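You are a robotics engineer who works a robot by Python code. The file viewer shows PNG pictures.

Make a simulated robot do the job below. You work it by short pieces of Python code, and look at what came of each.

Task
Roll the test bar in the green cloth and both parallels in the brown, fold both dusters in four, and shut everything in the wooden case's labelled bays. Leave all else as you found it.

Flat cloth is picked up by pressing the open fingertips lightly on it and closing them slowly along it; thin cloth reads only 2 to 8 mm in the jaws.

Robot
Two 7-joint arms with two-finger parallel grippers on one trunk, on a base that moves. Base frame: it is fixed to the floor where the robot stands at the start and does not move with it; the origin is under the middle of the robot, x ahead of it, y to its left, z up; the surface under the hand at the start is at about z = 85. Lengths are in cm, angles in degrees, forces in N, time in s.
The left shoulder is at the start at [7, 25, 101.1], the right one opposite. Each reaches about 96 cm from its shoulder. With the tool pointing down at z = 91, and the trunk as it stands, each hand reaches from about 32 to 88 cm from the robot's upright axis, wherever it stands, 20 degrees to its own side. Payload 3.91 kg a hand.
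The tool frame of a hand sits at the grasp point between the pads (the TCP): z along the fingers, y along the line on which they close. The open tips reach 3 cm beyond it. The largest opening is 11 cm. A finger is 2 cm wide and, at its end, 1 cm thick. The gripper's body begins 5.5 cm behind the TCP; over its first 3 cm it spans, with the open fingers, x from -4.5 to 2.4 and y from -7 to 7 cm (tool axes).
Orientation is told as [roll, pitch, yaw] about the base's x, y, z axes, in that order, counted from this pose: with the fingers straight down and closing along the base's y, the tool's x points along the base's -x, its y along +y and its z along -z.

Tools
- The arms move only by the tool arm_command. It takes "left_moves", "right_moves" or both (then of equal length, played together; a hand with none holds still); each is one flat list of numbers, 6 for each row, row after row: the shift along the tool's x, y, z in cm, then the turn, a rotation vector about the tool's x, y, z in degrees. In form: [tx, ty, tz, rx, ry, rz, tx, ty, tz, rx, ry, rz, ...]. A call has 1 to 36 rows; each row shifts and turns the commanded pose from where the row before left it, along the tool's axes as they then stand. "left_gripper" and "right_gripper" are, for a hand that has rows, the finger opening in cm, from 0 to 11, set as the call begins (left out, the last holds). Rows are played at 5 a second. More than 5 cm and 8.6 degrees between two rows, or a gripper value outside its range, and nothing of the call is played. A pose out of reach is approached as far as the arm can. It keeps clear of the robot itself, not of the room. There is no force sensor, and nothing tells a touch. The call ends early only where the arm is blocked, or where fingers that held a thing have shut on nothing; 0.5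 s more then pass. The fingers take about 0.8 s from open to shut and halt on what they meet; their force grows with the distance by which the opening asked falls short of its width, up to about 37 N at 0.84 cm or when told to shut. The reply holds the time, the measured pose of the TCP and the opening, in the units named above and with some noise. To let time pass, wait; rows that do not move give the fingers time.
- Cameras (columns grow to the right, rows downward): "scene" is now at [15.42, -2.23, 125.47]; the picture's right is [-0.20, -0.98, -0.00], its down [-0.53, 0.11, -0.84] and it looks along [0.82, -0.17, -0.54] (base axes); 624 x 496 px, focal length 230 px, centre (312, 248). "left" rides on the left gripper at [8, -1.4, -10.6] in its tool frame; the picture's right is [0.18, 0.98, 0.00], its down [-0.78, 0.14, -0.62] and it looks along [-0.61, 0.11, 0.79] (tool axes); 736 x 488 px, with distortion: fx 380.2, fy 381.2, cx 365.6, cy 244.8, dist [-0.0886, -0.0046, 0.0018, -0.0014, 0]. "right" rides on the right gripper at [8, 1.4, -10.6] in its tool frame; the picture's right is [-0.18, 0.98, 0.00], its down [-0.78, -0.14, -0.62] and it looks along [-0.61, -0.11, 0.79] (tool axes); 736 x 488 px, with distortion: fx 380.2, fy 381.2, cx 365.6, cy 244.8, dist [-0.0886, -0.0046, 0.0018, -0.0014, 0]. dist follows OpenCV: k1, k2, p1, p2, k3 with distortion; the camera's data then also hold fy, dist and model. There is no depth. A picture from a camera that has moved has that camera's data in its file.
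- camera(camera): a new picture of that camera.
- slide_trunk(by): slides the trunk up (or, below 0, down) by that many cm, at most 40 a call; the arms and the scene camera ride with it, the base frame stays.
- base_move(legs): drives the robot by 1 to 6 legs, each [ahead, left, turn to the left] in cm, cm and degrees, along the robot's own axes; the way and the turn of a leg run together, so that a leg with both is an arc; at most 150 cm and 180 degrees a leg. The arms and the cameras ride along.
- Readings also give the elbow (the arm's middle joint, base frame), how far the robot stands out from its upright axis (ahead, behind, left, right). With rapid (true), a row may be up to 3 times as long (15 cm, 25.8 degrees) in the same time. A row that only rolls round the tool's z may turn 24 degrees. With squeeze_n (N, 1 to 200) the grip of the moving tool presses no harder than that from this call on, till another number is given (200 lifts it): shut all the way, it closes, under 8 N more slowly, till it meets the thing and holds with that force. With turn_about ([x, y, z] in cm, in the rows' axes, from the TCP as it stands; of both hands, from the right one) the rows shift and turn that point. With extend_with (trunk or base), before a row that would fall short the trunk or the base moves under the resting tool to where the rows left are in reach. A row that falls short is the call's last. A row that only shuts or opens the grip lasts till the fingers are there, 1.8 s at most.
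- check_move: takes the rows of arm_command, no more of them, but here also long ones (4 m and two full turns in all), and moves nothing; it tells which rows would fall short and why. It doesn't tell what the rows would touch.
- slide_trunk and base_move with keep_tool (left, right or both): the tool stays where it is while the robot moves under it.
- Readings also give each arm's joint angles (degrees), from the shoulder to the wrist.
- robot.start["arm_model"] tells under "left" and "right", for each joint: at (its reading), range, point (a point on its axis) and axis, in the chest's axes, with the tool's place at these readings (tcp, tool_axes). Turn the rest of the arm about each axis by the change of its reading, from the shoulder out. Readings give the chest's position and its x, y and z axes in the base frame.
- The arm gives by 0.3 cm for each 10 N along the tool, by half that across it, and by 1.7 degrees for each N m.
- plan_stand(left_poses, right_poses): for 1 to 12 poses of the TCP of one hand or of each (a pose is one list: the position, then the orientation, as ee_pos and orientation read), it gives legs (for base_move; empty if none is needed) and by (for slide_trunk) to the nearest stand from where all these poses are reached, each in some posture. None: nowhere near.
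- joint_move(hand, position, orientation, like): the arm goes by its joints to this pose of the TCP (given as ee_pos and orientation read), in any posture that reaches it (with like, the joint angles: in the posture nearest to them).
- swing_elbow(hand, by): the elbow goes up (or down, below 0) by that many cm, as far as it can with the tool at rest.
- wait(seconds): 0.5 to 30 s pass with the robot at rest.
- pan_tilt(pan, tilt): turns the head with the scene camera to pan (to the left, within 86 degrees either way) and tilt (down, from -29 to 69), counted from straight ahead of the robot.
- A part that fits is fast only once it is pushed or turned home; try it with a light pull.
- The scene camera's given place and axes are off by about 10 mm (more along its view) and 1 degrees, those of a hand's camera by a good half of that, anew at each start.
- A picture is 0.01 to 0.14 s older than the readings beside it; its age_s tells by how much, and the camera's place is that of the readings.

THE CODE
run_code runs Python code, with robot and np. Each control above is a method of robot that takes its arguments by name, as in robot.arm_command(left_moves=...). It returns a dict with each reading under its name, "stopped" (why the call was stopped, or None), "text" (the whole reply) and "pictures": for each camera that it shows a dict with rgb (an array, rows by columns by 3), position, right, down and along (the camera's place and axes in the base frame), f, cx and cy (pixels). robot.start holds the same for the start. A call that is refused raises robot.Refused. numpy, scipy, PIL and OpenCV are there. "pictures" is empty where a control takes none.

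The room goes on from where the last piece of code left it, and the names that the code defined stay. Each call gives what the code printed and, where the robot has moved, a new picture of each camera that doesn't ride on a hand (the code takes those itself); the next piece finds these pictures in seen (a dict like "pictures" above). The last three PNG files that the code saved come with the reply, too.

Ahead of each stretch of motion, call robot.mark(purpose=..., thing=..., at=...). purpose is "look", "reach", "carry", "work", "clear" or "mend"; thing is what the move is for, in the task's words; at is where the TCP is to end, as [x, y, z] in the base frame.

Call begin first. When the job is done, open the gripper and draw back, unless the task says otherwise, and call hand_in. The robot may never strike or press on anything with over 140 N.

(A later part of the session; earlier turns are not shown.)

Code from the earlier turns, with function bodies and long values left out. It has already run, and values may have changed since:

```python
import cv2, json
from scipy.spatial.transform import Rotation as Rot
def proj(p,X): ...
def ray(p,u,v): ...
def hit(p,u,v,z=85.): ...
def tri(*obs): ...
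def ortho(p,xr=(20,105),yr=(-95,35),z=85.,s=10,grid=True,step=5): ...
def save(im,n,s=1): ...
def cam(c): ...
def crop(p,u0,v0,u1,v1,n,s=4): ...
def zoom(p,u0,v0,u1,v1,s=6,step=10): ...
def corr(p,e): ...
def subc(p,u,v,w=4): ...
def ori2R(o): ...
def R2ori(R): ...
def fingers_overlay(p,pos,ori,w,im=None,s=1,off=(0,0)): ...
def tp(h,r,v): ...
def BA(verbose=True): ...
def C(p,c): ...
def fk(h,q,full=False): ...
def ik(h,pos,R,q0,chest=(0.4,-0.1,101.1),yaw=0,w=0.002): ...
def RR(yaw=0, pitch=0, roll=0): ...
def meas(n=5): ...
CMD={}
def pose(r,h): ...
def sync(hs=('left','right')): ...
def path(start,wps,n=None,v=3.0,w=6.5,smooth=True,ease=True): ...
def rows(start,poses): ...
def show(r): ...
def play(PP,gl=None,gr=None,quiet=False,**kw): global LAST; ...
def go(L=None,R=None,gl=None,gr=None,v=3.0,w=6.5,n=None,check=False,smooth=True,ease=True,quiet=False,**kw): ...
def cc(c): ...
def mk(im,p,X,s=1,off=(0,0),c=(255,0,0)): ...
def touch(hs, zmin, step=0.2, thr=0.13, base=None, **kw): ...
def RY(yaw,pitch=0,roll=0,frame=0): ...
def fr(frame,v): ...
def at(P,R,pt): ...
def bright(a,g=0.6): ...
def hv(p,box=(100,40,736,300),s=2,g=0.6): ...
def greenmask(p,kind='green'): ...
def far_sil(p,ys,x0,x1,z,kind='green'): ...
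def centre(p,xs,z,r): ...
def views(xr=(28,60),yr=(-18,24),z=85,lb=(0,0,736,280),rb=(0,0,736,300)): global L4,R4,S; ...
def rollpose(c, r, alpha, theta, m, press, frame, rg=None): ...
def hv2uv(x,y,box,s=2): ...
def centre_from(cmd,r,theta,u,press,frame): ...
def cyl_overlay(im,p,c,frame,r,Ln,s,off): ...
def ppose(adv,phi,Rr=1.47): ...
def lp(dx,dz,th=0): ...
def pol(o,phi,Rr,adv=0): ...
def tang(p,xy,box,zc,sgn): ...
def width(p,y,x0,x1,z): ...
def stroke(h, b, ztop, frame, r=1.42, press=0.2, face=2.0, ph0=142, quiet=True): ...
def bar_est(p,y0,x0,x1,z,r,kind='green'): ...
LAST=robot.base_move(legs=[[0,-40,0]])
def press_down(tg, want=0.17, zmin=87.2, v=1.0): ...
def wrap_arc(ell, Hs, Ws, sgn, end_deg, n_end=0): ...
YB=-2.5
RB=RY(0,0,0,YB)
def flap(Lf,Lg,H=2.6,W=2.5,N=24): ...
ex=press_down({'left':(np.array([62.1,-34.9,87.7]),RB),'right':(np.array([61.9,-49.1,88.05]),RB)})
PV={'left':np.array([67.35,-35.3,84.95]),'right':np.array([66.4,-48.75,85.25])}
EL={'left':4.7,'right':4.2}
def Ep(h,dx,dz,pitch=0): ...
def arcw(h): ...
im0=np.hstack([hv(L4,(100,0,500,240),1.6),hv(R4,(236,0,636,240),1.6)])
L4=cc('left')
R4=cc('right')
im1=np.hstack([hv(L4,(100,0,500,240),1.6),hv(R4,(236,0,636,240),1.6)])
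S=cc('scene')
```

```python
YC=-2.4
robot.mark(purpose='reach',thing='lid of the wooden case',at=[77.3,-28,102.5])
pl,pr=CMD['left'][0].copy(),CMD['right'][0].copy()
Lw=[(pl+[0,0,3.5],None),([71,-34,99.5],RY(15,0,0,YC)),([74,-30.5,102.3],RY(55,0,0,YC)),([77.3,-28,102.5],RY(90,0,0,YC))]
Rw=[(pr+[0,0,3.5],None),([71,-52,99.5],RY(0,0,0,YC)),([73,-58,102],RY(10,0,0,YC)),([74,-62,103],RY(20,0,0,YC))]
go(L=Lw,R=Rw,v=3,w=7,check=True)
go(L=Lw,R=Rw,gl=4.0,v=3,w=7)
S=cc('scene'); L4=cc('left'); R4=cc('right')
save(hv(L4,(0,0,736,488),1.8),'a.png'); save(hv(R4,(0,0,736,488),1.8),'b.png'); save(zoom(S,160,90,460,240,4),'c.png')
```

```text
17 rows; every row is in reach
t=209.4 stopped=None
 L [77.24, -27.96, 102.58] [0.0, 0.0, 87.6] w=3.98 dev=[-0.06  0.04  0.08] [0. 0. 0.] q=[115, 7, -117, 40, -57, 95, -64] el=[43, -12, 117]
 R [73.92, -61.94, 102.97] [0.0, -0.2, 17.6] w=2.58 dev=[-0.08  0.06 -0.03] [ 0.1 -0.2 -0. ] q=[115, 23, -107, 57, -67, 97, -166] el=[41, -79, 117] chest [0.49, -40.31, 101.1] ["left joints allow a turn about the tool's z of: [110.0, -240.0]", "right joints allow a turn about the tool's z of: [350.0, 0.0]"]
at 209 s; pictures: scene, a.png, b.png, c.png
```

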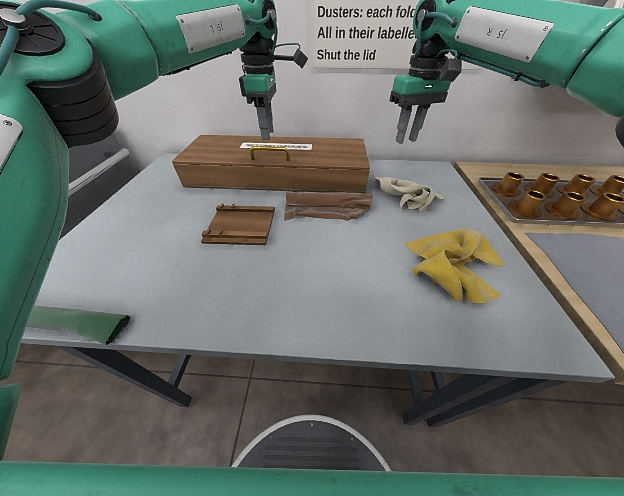

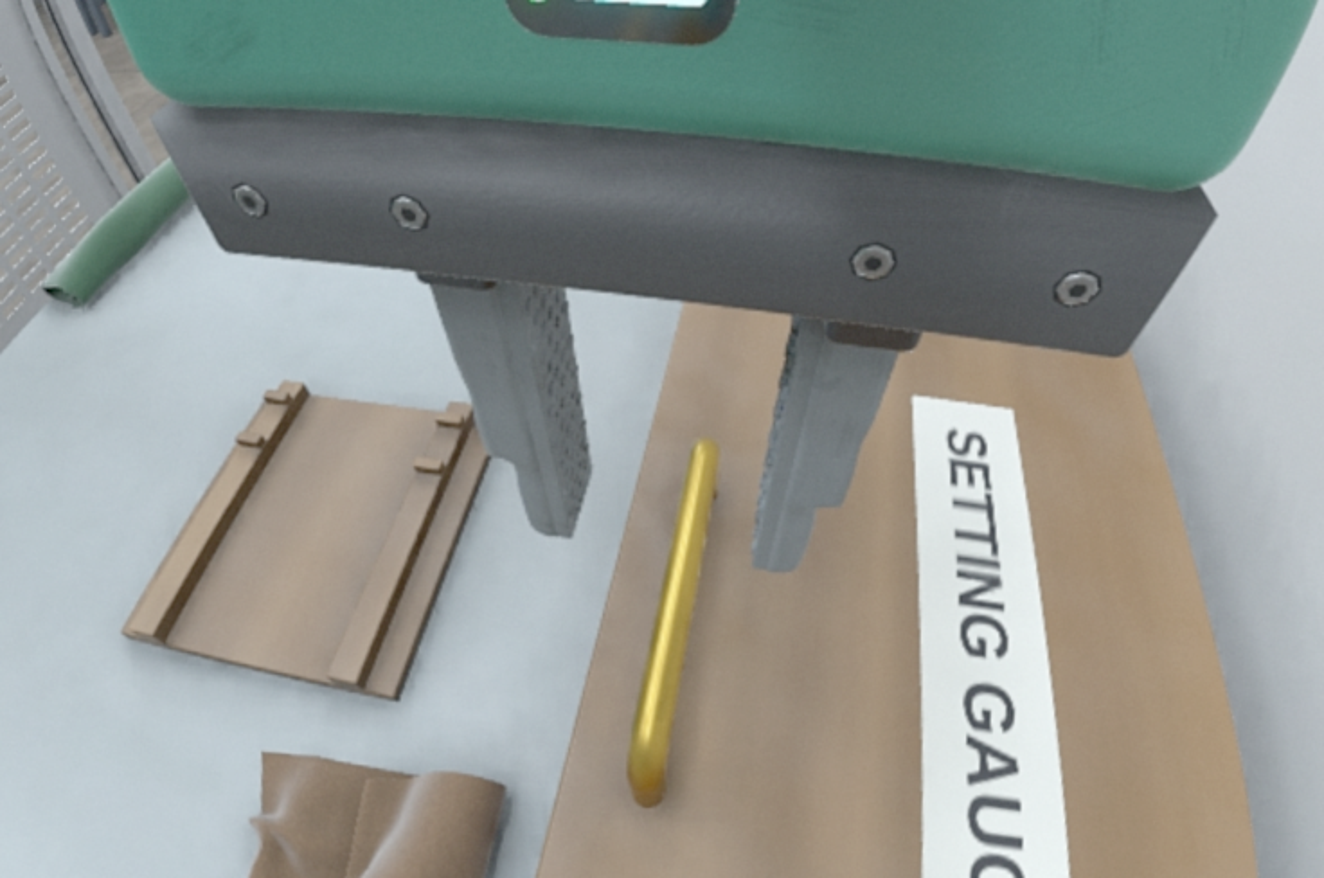

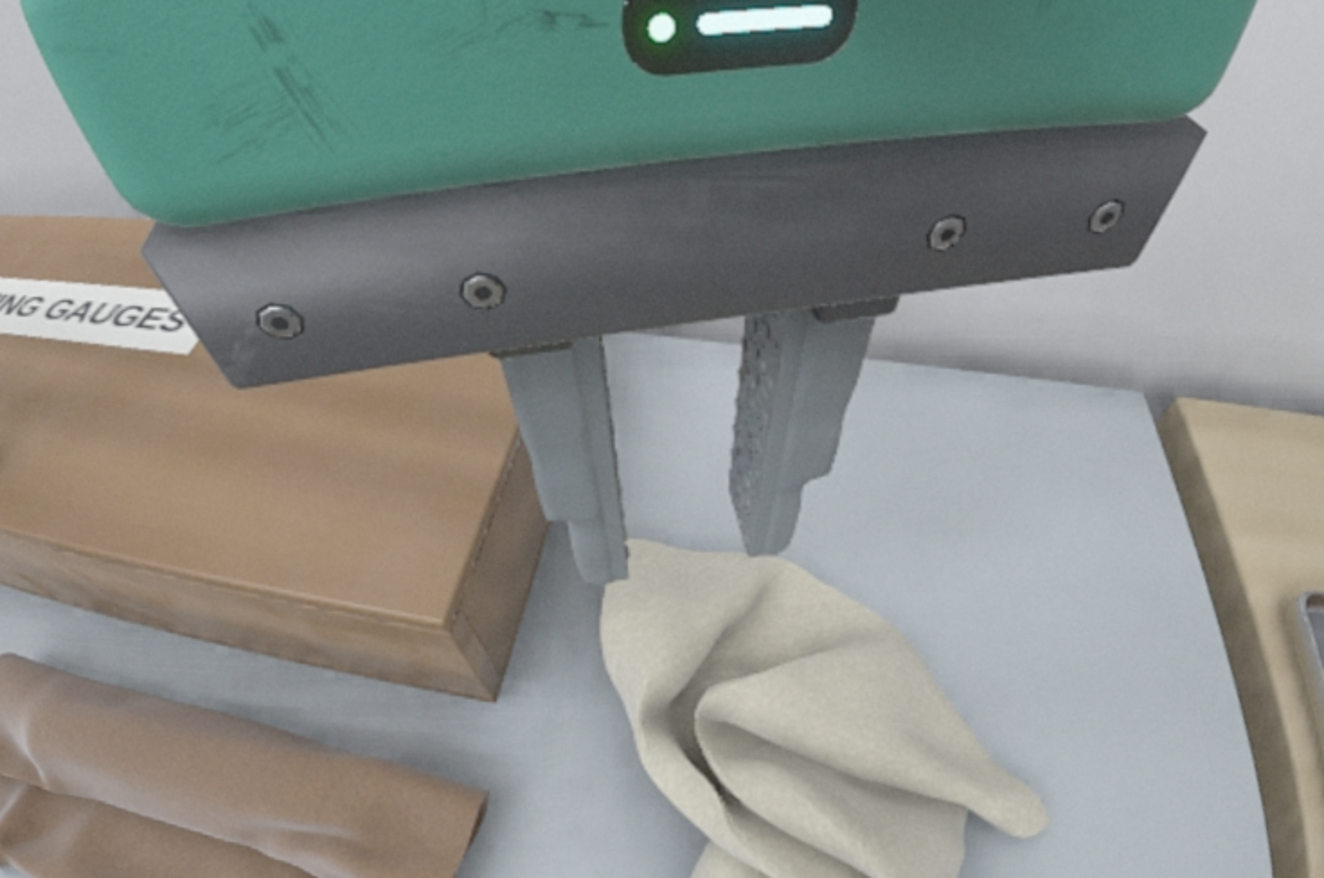

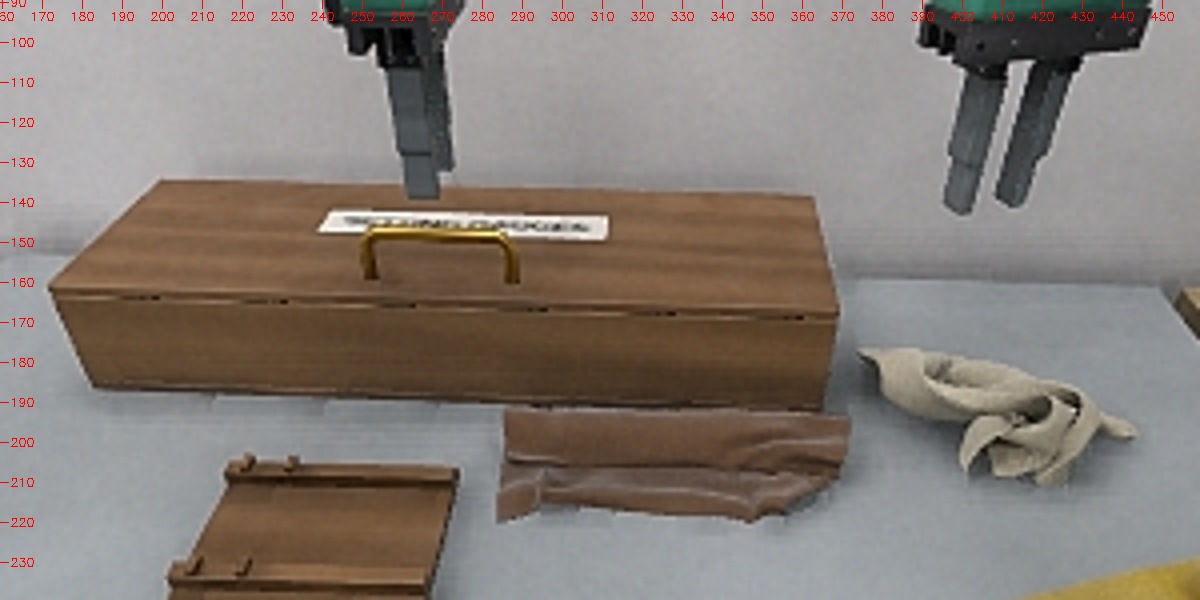

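```python
print(LAST['time'],LAST['left_ee_pos'],LAST['right_ee_pos'])
S=cc('scene'); L4=cc('left'); R4=cc('right')
B=(0,0,736,488)
def Lp(x,y): return (L4,)+hv2uv(x,y,B,1.8)
def Rp(x,y): return (R4,)+hv2uv(x,y,B,1.8)
def Sp(x,y): return (S,160+(x+0.5)/4-0.5,90+(y+0.5)/4-0.5)
print('front right top',tri(Rp(444,622),Sp(839,311)))
print('front right bottom',tri(Rp(495,700),Sp(823,411)))
print('label left-near',tri(Lp(912,396),Sp(318,230)),' left-far',tri(Lp(1013,408),Sp(334,211)))
print('label right-near',tri(Rp(186,354),Sp(607,240)))
print('post right foot',tri(Lp(648,797),Sp(513,281)))
print('handle left top',tri(Lp(706,445),Sp(372,231)),'right top',tri(Lp(647,765),Sp(507,235)))
for z in(92.6,92.85,93.1):
    print(z,'back edge L',[hit(*Lp(*q),z).round(1) for q in((1133,352),(1190,530),(1255,850))],'front L',[hit(*Lp(*q),z).round(1) for q in((682,305),(612,565),(540,870))])
    print('   back R',[hit(*Rp(*q),z).round(1) for q in((5,216),(145,219))],'S',[hit(*Sp(*q),z).round(1) for q in((161,180),(813,197),(50,287),(839,311))])
print('table far edge',[hit(*Rp(*q),85.15).round(1) for q in((610,334),(880,360),(1143,393))],[hit(*Sp(*q),84.85).round(1) for q in((850,280),(1158,287))])
print('neighbour corner',tri(Rp(1176,398),Sp(1176,289)))
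save(zoom(R4,380,60,560,330,5),'a.png'); save(S['rgb'],'b.png',2)
```

```text
209.4 [77.24, -27.96, 102.58] [73.92, -61.94, 102.97]
front right top (array([ 73.49, -54.67,  93.24]), array([0.28, 0.28]))
front right bottom (array([ 73.34, -54.78,  85.67]), array([0.35, 0.35]))
label left-near (array([ 85.43, -17.21,  93.14]), array([0.08, 0.08]))  left-far (array([ 89.4 , -17.41,  93.1 ]), array([0.05, 0.05]))
label right-near (array([ 83.72, -39.13,  93.53]), array([0.2, 0.2]))
post right foot (array([ 77.29, -32.82,  93.13]), array([0.06, 0.06]))
handle left top (array([ 77.7 , -23.36,  96.37]), array([0.04, 0.04])) right top (array([ 77.3 , -32.65,  96.31]), array([0.05, 0.05]))
92.6 back edge L [array([ 95.9, -12.7,  92.6]), array([ 95.6, -21.9,  92.6]), array([ 94.8, -32.9,  92.6])] front L [array([ 75.7, -12.7,  92.6]), array([ 75. , -25.9,  92.6]), array([ 74.7, -35. ,  92.6])]
   back R [array([ 95.7, -15.6,  92.6]), array([ 95.1, -28.1,  92.6])] S [array([96.9, -0.8, 92.6]), array([ 94.3, -56.1,  92.6]), array([76.9, -0.1, 92.6]), array([ 74.4, -55.1,  92.6])]
92.85 back edge L [array([ 95.7, -13. ,  92.8]), array([ 95.3, -22.1,  92.8]), array([ 94.6, -32.9,  92.8])] front L [array([ 75.8, -13. ,  92.8]), array([ 75. , -26. ,  92.8]), array([ 74.8, -35. ,  92.8])]
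   back R [array([ 95.3, -16.1,  92.8]), array([ 94.8, -28.5,  92.8])] S [array([96.2, -1.1, 92.8]), array([ 93.6, -56. ,  92.8]), array([76.3, -0.5, 92.8]), array([ 73.9, -55. ,  92.8])]
93.1 back edge L [array([ 95.5, -13.3,  93.1]), array([ 95.1, -22.3,  93.1]), array([ 94.4, -32.9,  93.1])] front L [array([ 75.8, -13.3,  93.1]), array([ 75.1, -26.1,  93.1]), array([ 74.8, -35.1,  93.1])]
   back R [array([ 95. , -16.7,  93.1]), array([ 94.4, -28.9,  93.1])] S [array([95.5, -1.5, 93.1]), array([ 92.9, -55.8,  93.1]), array([75.8, -0.8, 93.1]), array([ 73.4, -54.9,  93.1])]
table far edge [array([ 95.7, -55.4,  85.2]), array([ 95.3, -71.5,  85.2]), array([ 94.4, -86.9,  85.2])] [array([ 95.8, -60.9,  84.8]), array([ 95. , -88.1,  84.8])]
neighbour corner (array([ 94.7 , -89.44,  84.75]), array([0.16, 0.16]))
at 209 s; pictures: a.png, b.png
```

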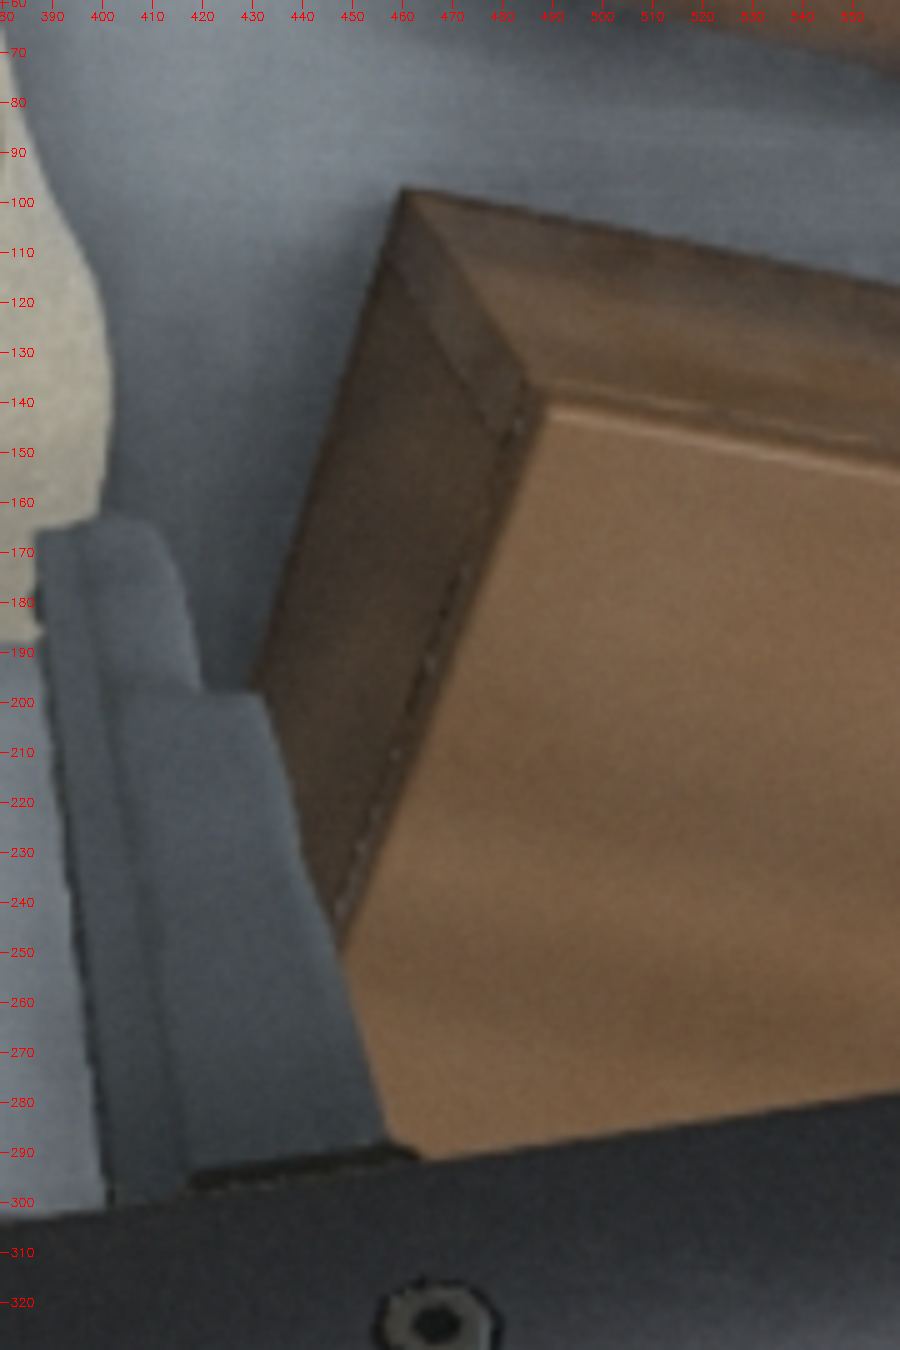

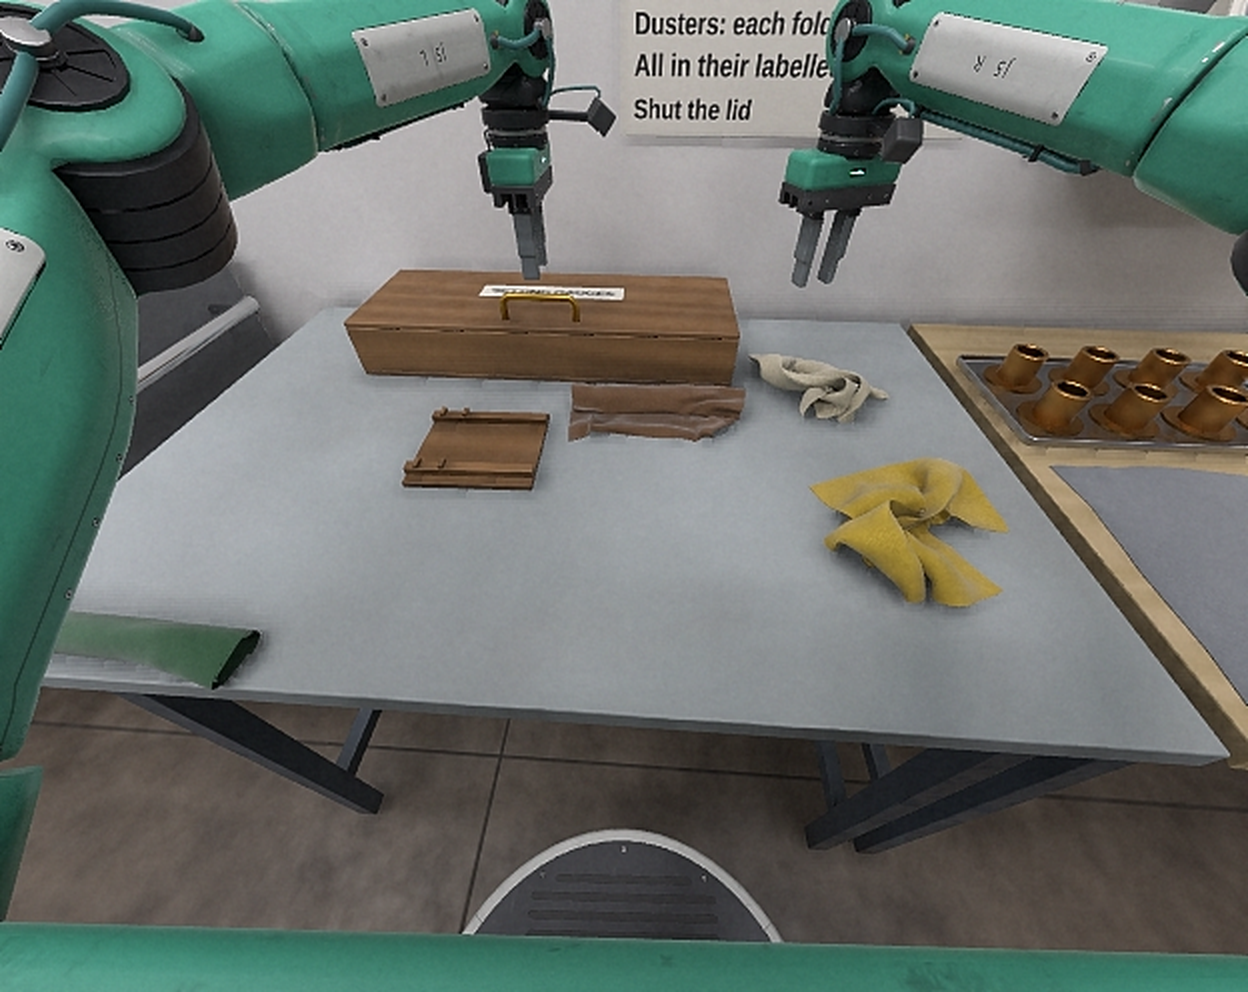

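```python
robot.mark(purpose='reach',thing='lid of the wooden case',at=[76.8,-28,97.3])
LAST=robot.slide_trunk(by=10,keep_tool='both'); print(LAST['stopped'])
LAST=robot.base_move(legs=[[10,0,0]],keep_tool='both'); sync(); show(LAST); print(LAST['robot x, y, heading'])
HG=np.array([94.7,-28.75,92.4]); BAR0=np.array([77.5,-28.0,96.35])
def lidpt(th,p0): 
    ax=fr(YC,[0,1,0]); return HG+Rot.from_rotvec(ax*np.radians(th)).apply(np.array(p0)-HG)
def Lbar(th,tau,back=0): return at(lidpt(th,BAR0),RY(90,-tau,0,YC),[0,0,1.2+back])
print(lidpt(80,BAR0))
S=cc('scene'); L4=cc('left')
def mark_pts(p,pts,im=None):
    im=p['rgb'].copy() if im is None else im
    for q in pts:
        u,v=proj(p,np.array(q,float)); cv2.circle(im,(int(round(u)),int(round(v))),2,(255,0,0),-1)
    return im
pp=[[77.7,-23.36,96.37],[77.3,-32.65,96.31],[85.43,-17.21,93.14],[89.4,-17.41,93.1]]
q=dict(L4); q['rgb']=mark_pts(L4,pp); save(hv(q,(0,0,736,300),1.8),'a.png')
B=(0,0,736,488)
```

```text
None
t=214.2 stopped=None
 L [77.16, -27.99, 102.59] [0.0, 0.2, 87.5] w=3.98 dev=[0. 0. 0.] [0. 0. 0.] q=[118, 22, -119, 79, -61, 79, -45] el=[51, -2, 128]
 R [73.83, -62.02, 103.02] [-0.2, -0.3, 17.6] w=2.58 dev=[0. 0. 0.] [0. 0. 0.] q=[115, 37, -111, 90, -71, 85, -150] el=[47, -88, 124] chest [10.43, -40.35, 111.19] 
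[9.85, -40.25, -0.2]
[ 95.6008361  -28.75864981 110.04067514]
at 214 s; pictures: scene, a.png
```

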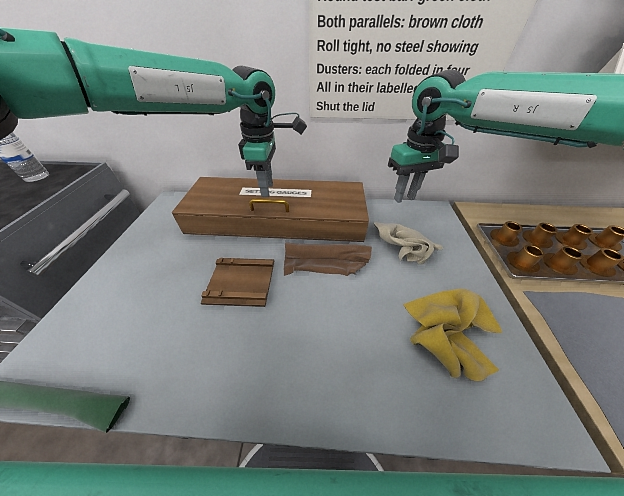

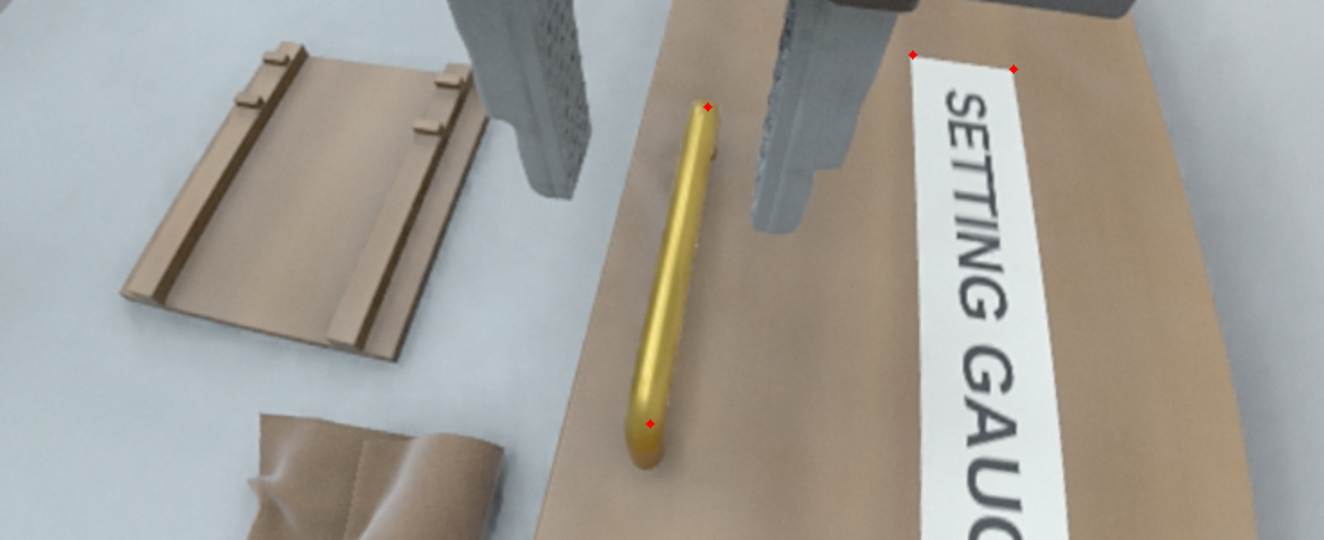

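```python
robot.mark(purpose='reach',thing='lid of the wooden case',at=list(Lbar(0,35)[0]))
go(L=[Lbar(0,28,4.2),Lbar(0,35,2.2),Lbar(0,35,0)],gl=2.4,v=2.0,w=6)
L4=cc('left'); im0=hv(L4,(150,0,586,260),2)
go(L=[],gl=0,n=1,squeeze_n=12)
L4=cc('left'); save(np.vstack([im0,hv(L4,(150,0,586,260),2)]),'a.png')
Lw=[Lbar(th,tau) for th,tau in((6,37),(15,40),(25,42),(35,44),(45,44),(55,41),(65,35),(74,29))]
go(L=Lw,v=1.8,w=5,check=True)
```

```text
t=216.4 stopped=None
 L [76.9, -27.92, 97.23] [-34.9, -0.2, 87.7] w=2.38 dev=[ 0.09  0.05 -0.1 ] [0.2 0.1 0.1] q=[121, 27, -127, 105, -106, 53, -8] el=[49, 2, 129]
 R [73.89, -61.97, 102.96] [-0.2, -0.2, 17.6] w=2.58 dev=[ 0.06  0.05 -0.06] [-0.   0.1  0. ] q=[115, 37, -111, 90, -71, 85, -150] el=[47, -88, 124] chest [10.44, -40.33, 111.14] ["left joints allow a turn about the tool's z of: [170.0, -190.0]"]
t=217.8 stopped=None
 L [76.69, -27.98, 97.2] [-34.6, -0.4, 87.2] w=0.98 dev=[-0.12 -0.01 -0.13] [ 0.4  0.4 -0.4] q=[121, 28, -127, 105, -106, 53, -8] el=[49, 2, 129]
 R [73.87, -61.97, 102.98] [-0.2, -0.2, 17.6] w=2.58 dev=[ 0.04  0.05 -0.04] [-0.   0.1  0. ] q=[115, 37, -111, 90, -71, 85, -150] el=[47, -88, 124] chest [10.41, -40.32, 111.14] ["left joints allow a turn about the tool's z of: [170.0, -190.0]"]
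16 rows; every row is in reach
at 218 s; pictures: scene, a.png
```

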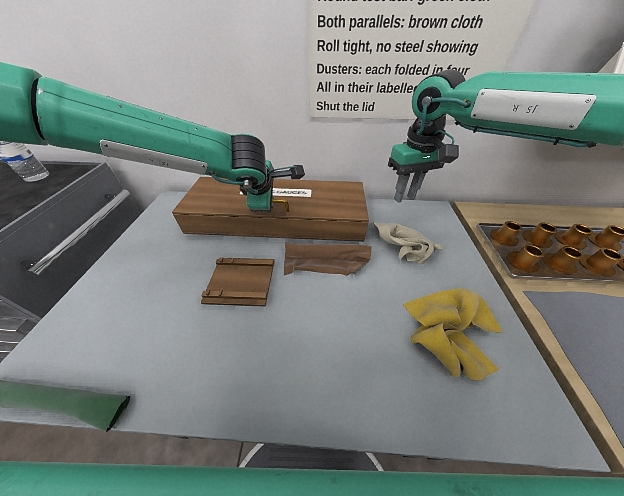

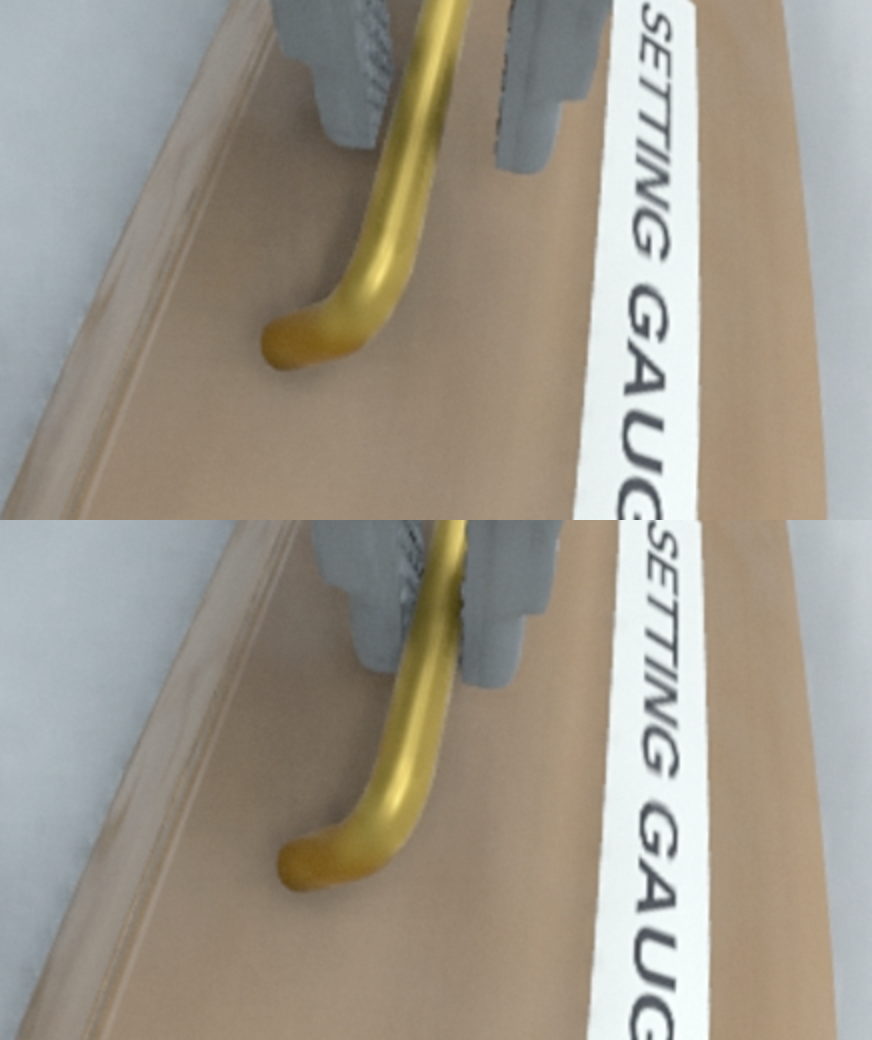

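```python
BAR0=np.array([77.3,-28.0,96.3]); HG=np.array([94.6,-28.75,92.4])
robot.mark(purpose='work',thing='lid of the wooden case',at=list(Lbar(50,43)[0]))
Lw=[Lbar(th,tau) for th,tau in((6,37),(15,40),(25,42),(35,44),(43,44),(50,43))]
go(L=Lw,v=1.6,w=5)
S=cc('scene'); L4=cc('left'); R4=cc('right')
save(hv(L4,(0,0,736,400),1.6),'a.png'); save(hv(R4,(300,0,736,400),2.4),'b.png'); save(zoom(S,150,90,400,260,5),'c.png')
```

```text
t=220.6 stopped=None
 L [85.61, -28.38, 109.05] [-43.0, -0.3, 87.3] w=1.01 dev=[-0.04 -0.03  0.  ] [ 0.3 -0.  -0.3] q=[124, 24, -122, 89, -99, 52, -22] el=[48, 0, 131]
 R [73.86, -62.0, 102.97] [-0.2, -0.2, 17.6] w=2.58 dev=[ 0.03  0.02 -0.05] [-0.   0.1  0. ] q=[115, 37, -111, 90, -71, 85, -150] el=[47, -88, 124] chest [10.4, -40.35, 111.21] ["left joints allow a turn about the tool's z of: [150.0, -200.0]"]
at 221 s; pictures: scene, a.png, b.png, c.png
```

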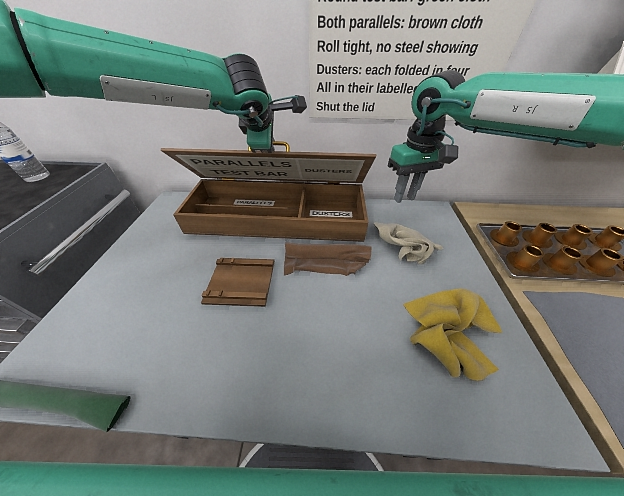

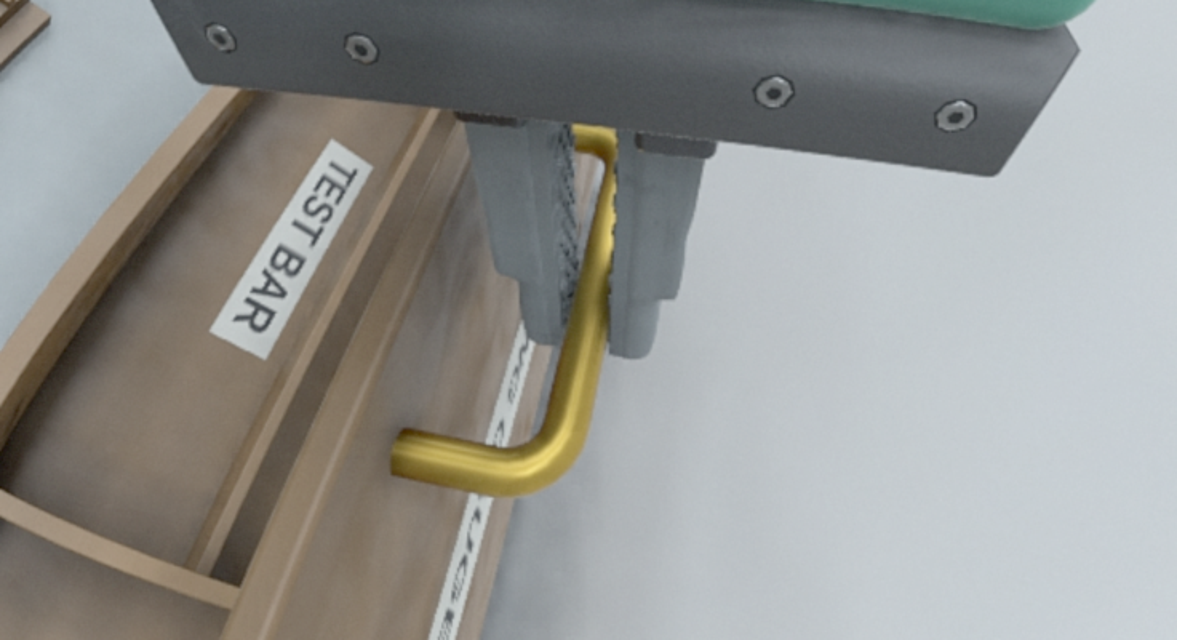

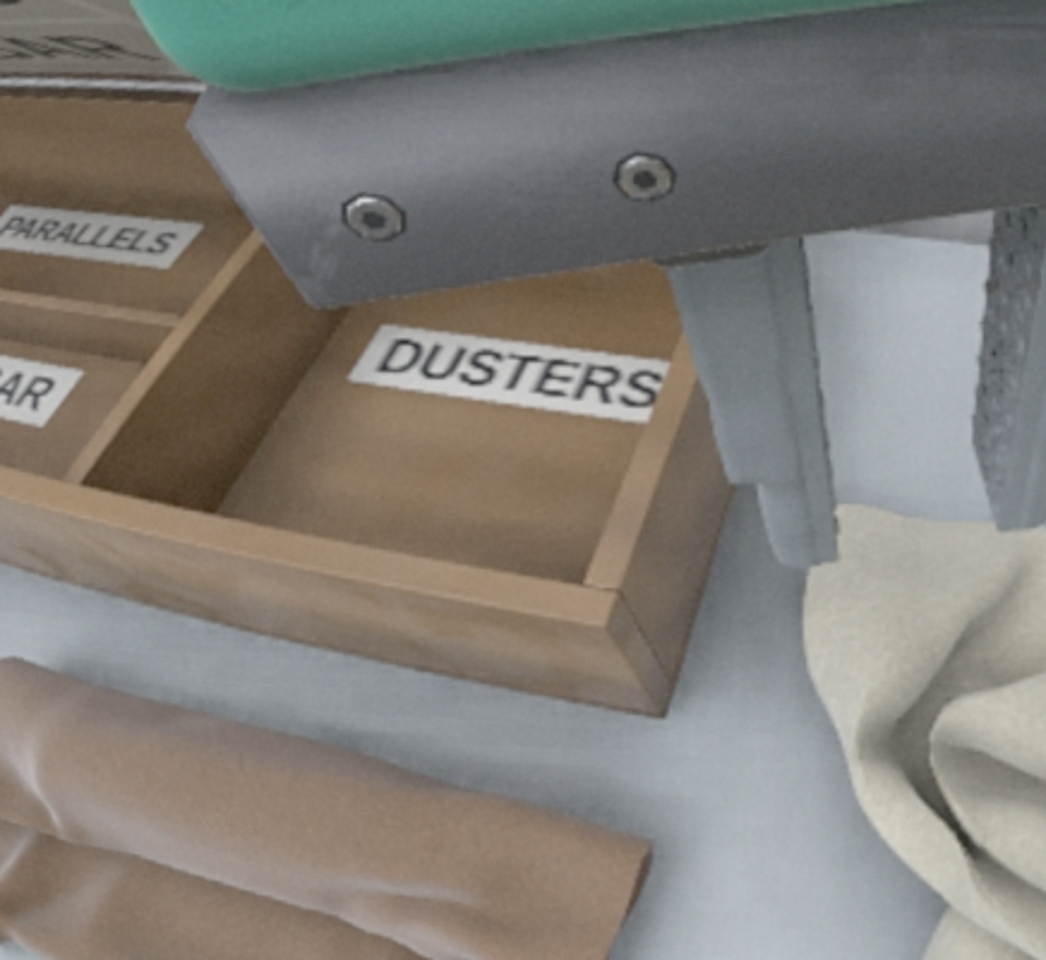

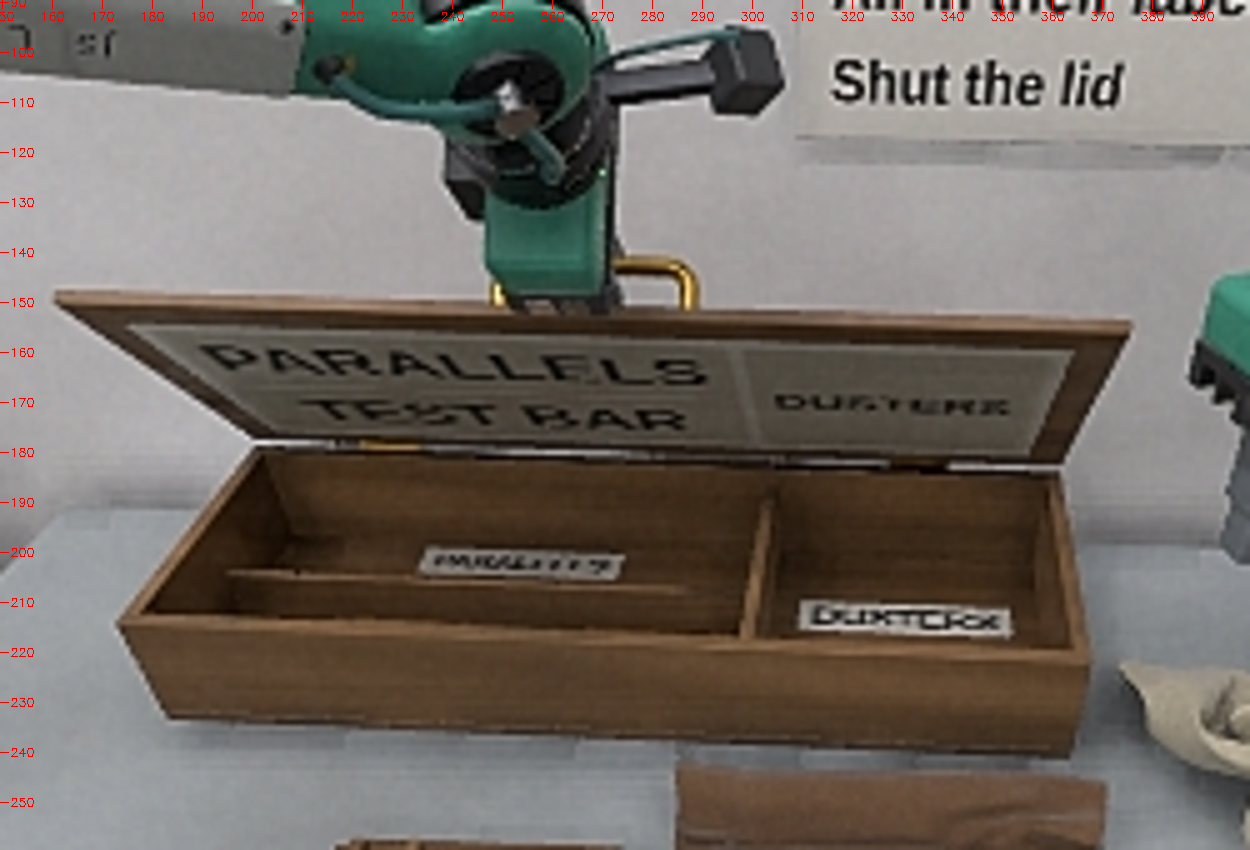

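```python
S0=dict(S); S0['position']=S['position']+np.array([-9.91,0.04,-10.1])
print('sign corner',tri((S0,309.8,67.3),(S,308.8,116.8)))
print('case corners',[hit(S,150+(x+.5)/5-.5,90+(y+.5)/5-.5,z).round(1) for x,y,z in((168,717,84.85),(1071,757,84.85),(119,622,92.3),(1089,656,92.3),(256,446,92.3),(1060,472,92.3))])
robot.mark(purpose='work',thing='lid of the wooden case',at=list(Lbar(78,24)[0]))
Lw=[Lbar(th,tau) for th,tau in((57,40),(64,35),(71,30),(78,24))]
go(L=Lw,v=1.5,w=4.5)
L4=cc('left'); im0=hv(L4,(150,0,586,300),2)
go(L=[],gl=1.7,n=3)
S=cc('scene'); L4=cc('left'); R4=cc('right')
save(np.hstack([im0,hv(L4,(150,0,586,300),2)]),'a.png'); save(zoom(S,150,60,400,260,5),'c.png')
```

```text
sign corner (array([ 98.92, -38.44, 110.82]), array([0.04, 0.04]))
case corners [array([76.6, -0.2, 84.8]), array([ 74. , -55.2,  84.8]), array([76.3, -0.5, 92.3]), array([ 74.3, -55. ,  92.3]), array([95.9, -1.4, 92.3]), array([ 93.5, -55.9,  92.3])]
t=222.7 stopped=None
 L [94.36, -28.71, 111.45] [-23.9, -0.3, 87.2] w=1.01 dev=[0.03 0.   0.21] [ 0.3  0.1 -0.4] q=[113, 10, -113, 45, -74, 73, -60] el=[54, -10, 126]
 R [73.81, -61.99, 103.03] [-0.2, -0.3, 17.6] w=2.58 dev=[-0.02  0.03  0.01] [0. 0. 0.] q=[115, 37, -111, 90, -71, 85, -150] el=[47, -88, 124] chest [10.38, -40.35, 111.22] ["left joints allow a turn about the tool's z of: [110.0, -240.0]"]
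t=223.8 stopped=None
 L [94.39, -28.76, 111.13] [-23.8, 0.2, 87.7] w=1.74 dev=[ 0.06 -0.05 -0.11] [-0.2  0.2  0.1] q=[113, 10, -113, 46, -74, 72, -59] el=[54, -10, 126]
 R [73.88, -62.04, 102.97] [-0.1, -0.2, 17.6] w=2.58 dev=[ 0.05 -0.02 -0.05] [0.1 0.1 0. ] q=[115, 37, -111, 90, -71, 85, -150] el=[47, -88, 124] chest [10.48, -40.37, 111.21] ["left joints allow a turn about the tool's z of: [110.0, -240.0]"]
at 224 s; pictures: scene, a.png, c.png
```

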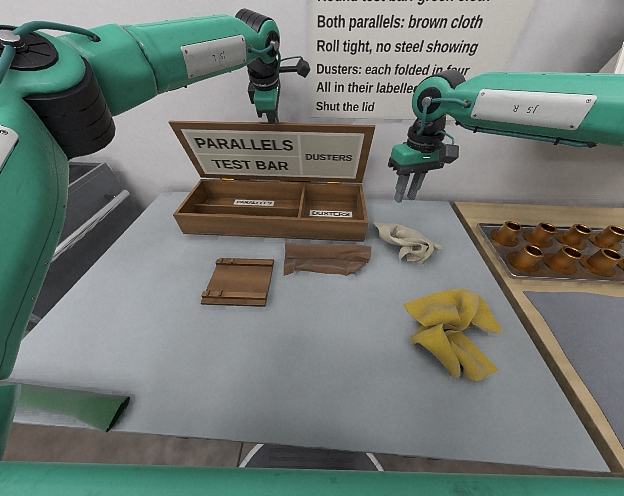

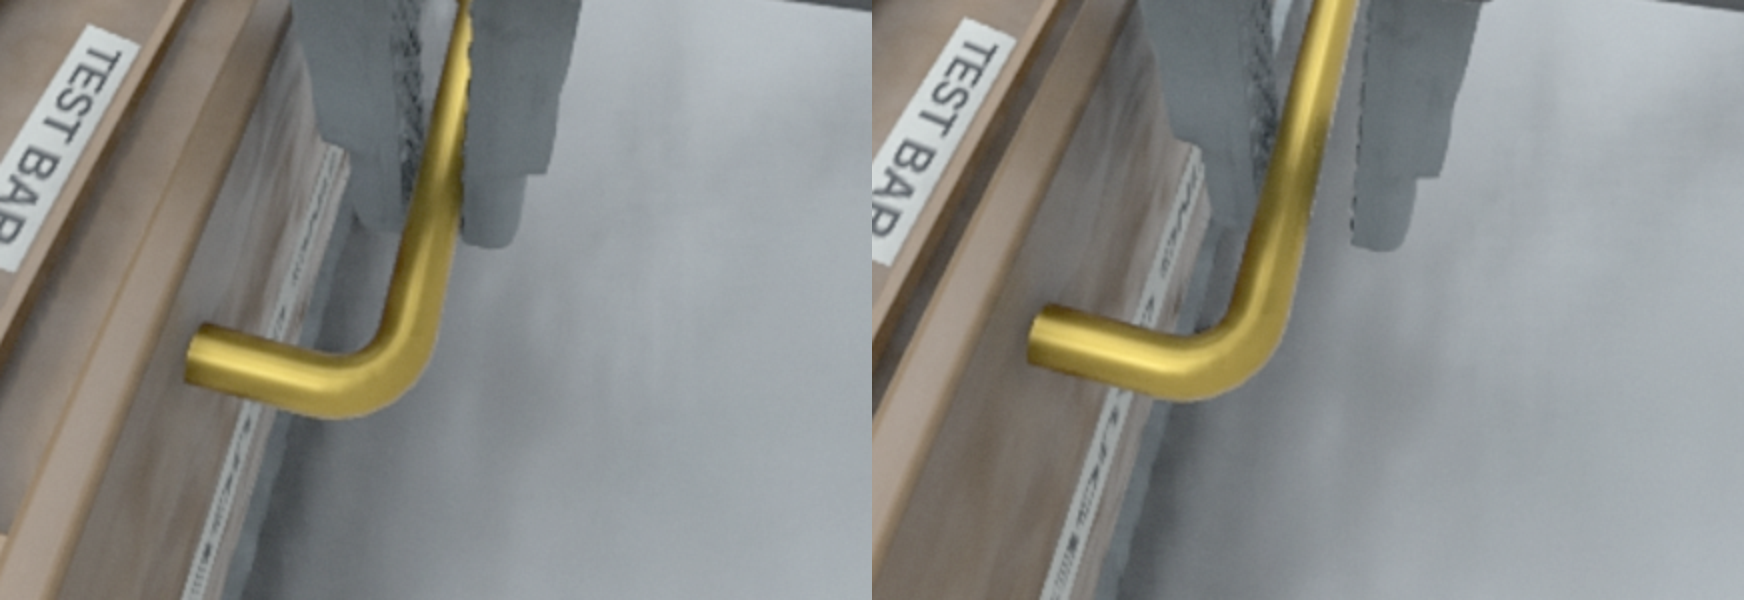

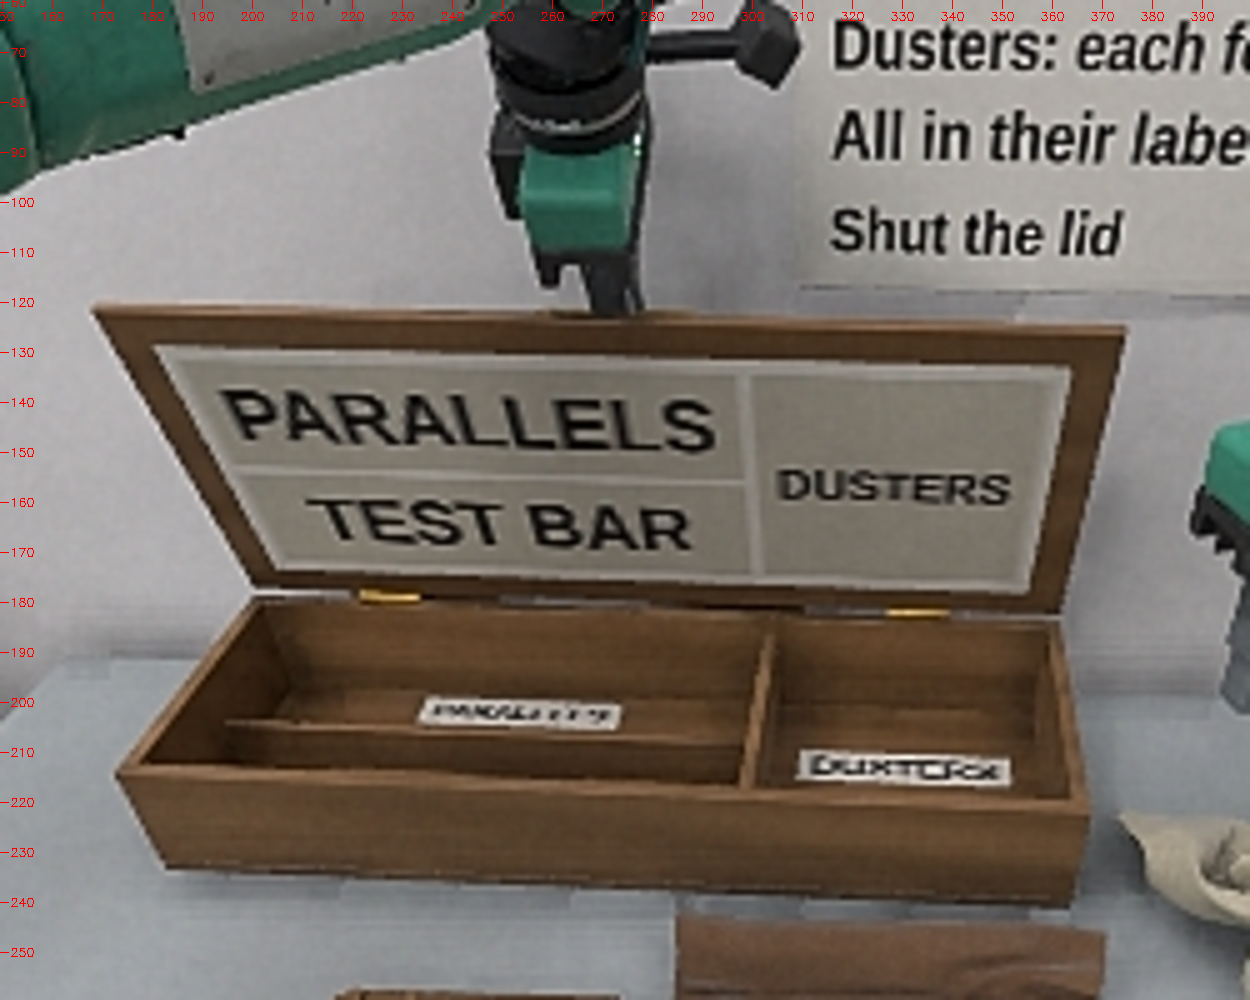

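```python
def hitplane(p,u,v,p0,n):
    d=ray(p,u,v); n=np.array(n,float); return p['position']+d*((np.array(p0)-p['position'])@n)/(d@n)
ay=fr(YC,[0,1,0])
c=hitplane(S,150+95.5/5-.5,60+313.5/5-.5,[76.4,-0.45,92],ay); print('lid top-left underside corner',c.round(2),'local',fr(-YC,c-HG).round(2))
def Rpush(th,r=16.5,gap=0,pitch=-72,yl=-19.5):
    p0=HG+fr(YC,[-r,yl,-0.1-gap])
    return at(lidpt(th,p0)+[-0.4,0.6,0.3],RY(0,pitch,0,YC),[-1,0,3])
robot.mark(purpose='reach',thing='lid of the wooden case',at=list(Rpush(77,gap=2)[0]))
Rw=[([75,-58,107],RY(10,-25,0,YC)),([80,-51,109],RY(0,-58,0,YC)),Rpush(77,gap=2.0)]
go(R=Rw,check=True)
go(R=Rw,gr=0.6,v=3,w=7)
S=cc('scene'); R4=cc('right')
save(hv(R4,(0,0,736,488),1.6),'a.png')
```

```text
lid top-left underside corner [ 91.35  -1.08 111.46] local [-4.41 27.51 19.06]
14 rows; every row is in reach
t=226.8 stopped=None
 L [94.42, -28.7, 111.13] [-23.8, 0.2, 87.7] w=1.71 dev=[ 0.09  0.01 -0.11] [-0.2  0.2  0.1] q=[113, 10, -113, 46, -74, 72, -59] el=[54, -10, 126]
 R [84.47, -47.15, 108.19] [-0.1, -71.9, -2.1] w=0.53 dev=[-0.    0.11 -0.09] [-0.   0.1  0.2] q=[114, 22, -116, 100, -148, 68, -76] el=[52, -79, 126] chest [10.5, -40.27, 111.18] ["right joints allow a turn about the tool's z of: [280.0, -120.0]"]
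at 227 s; pictures: scene, a.png
```

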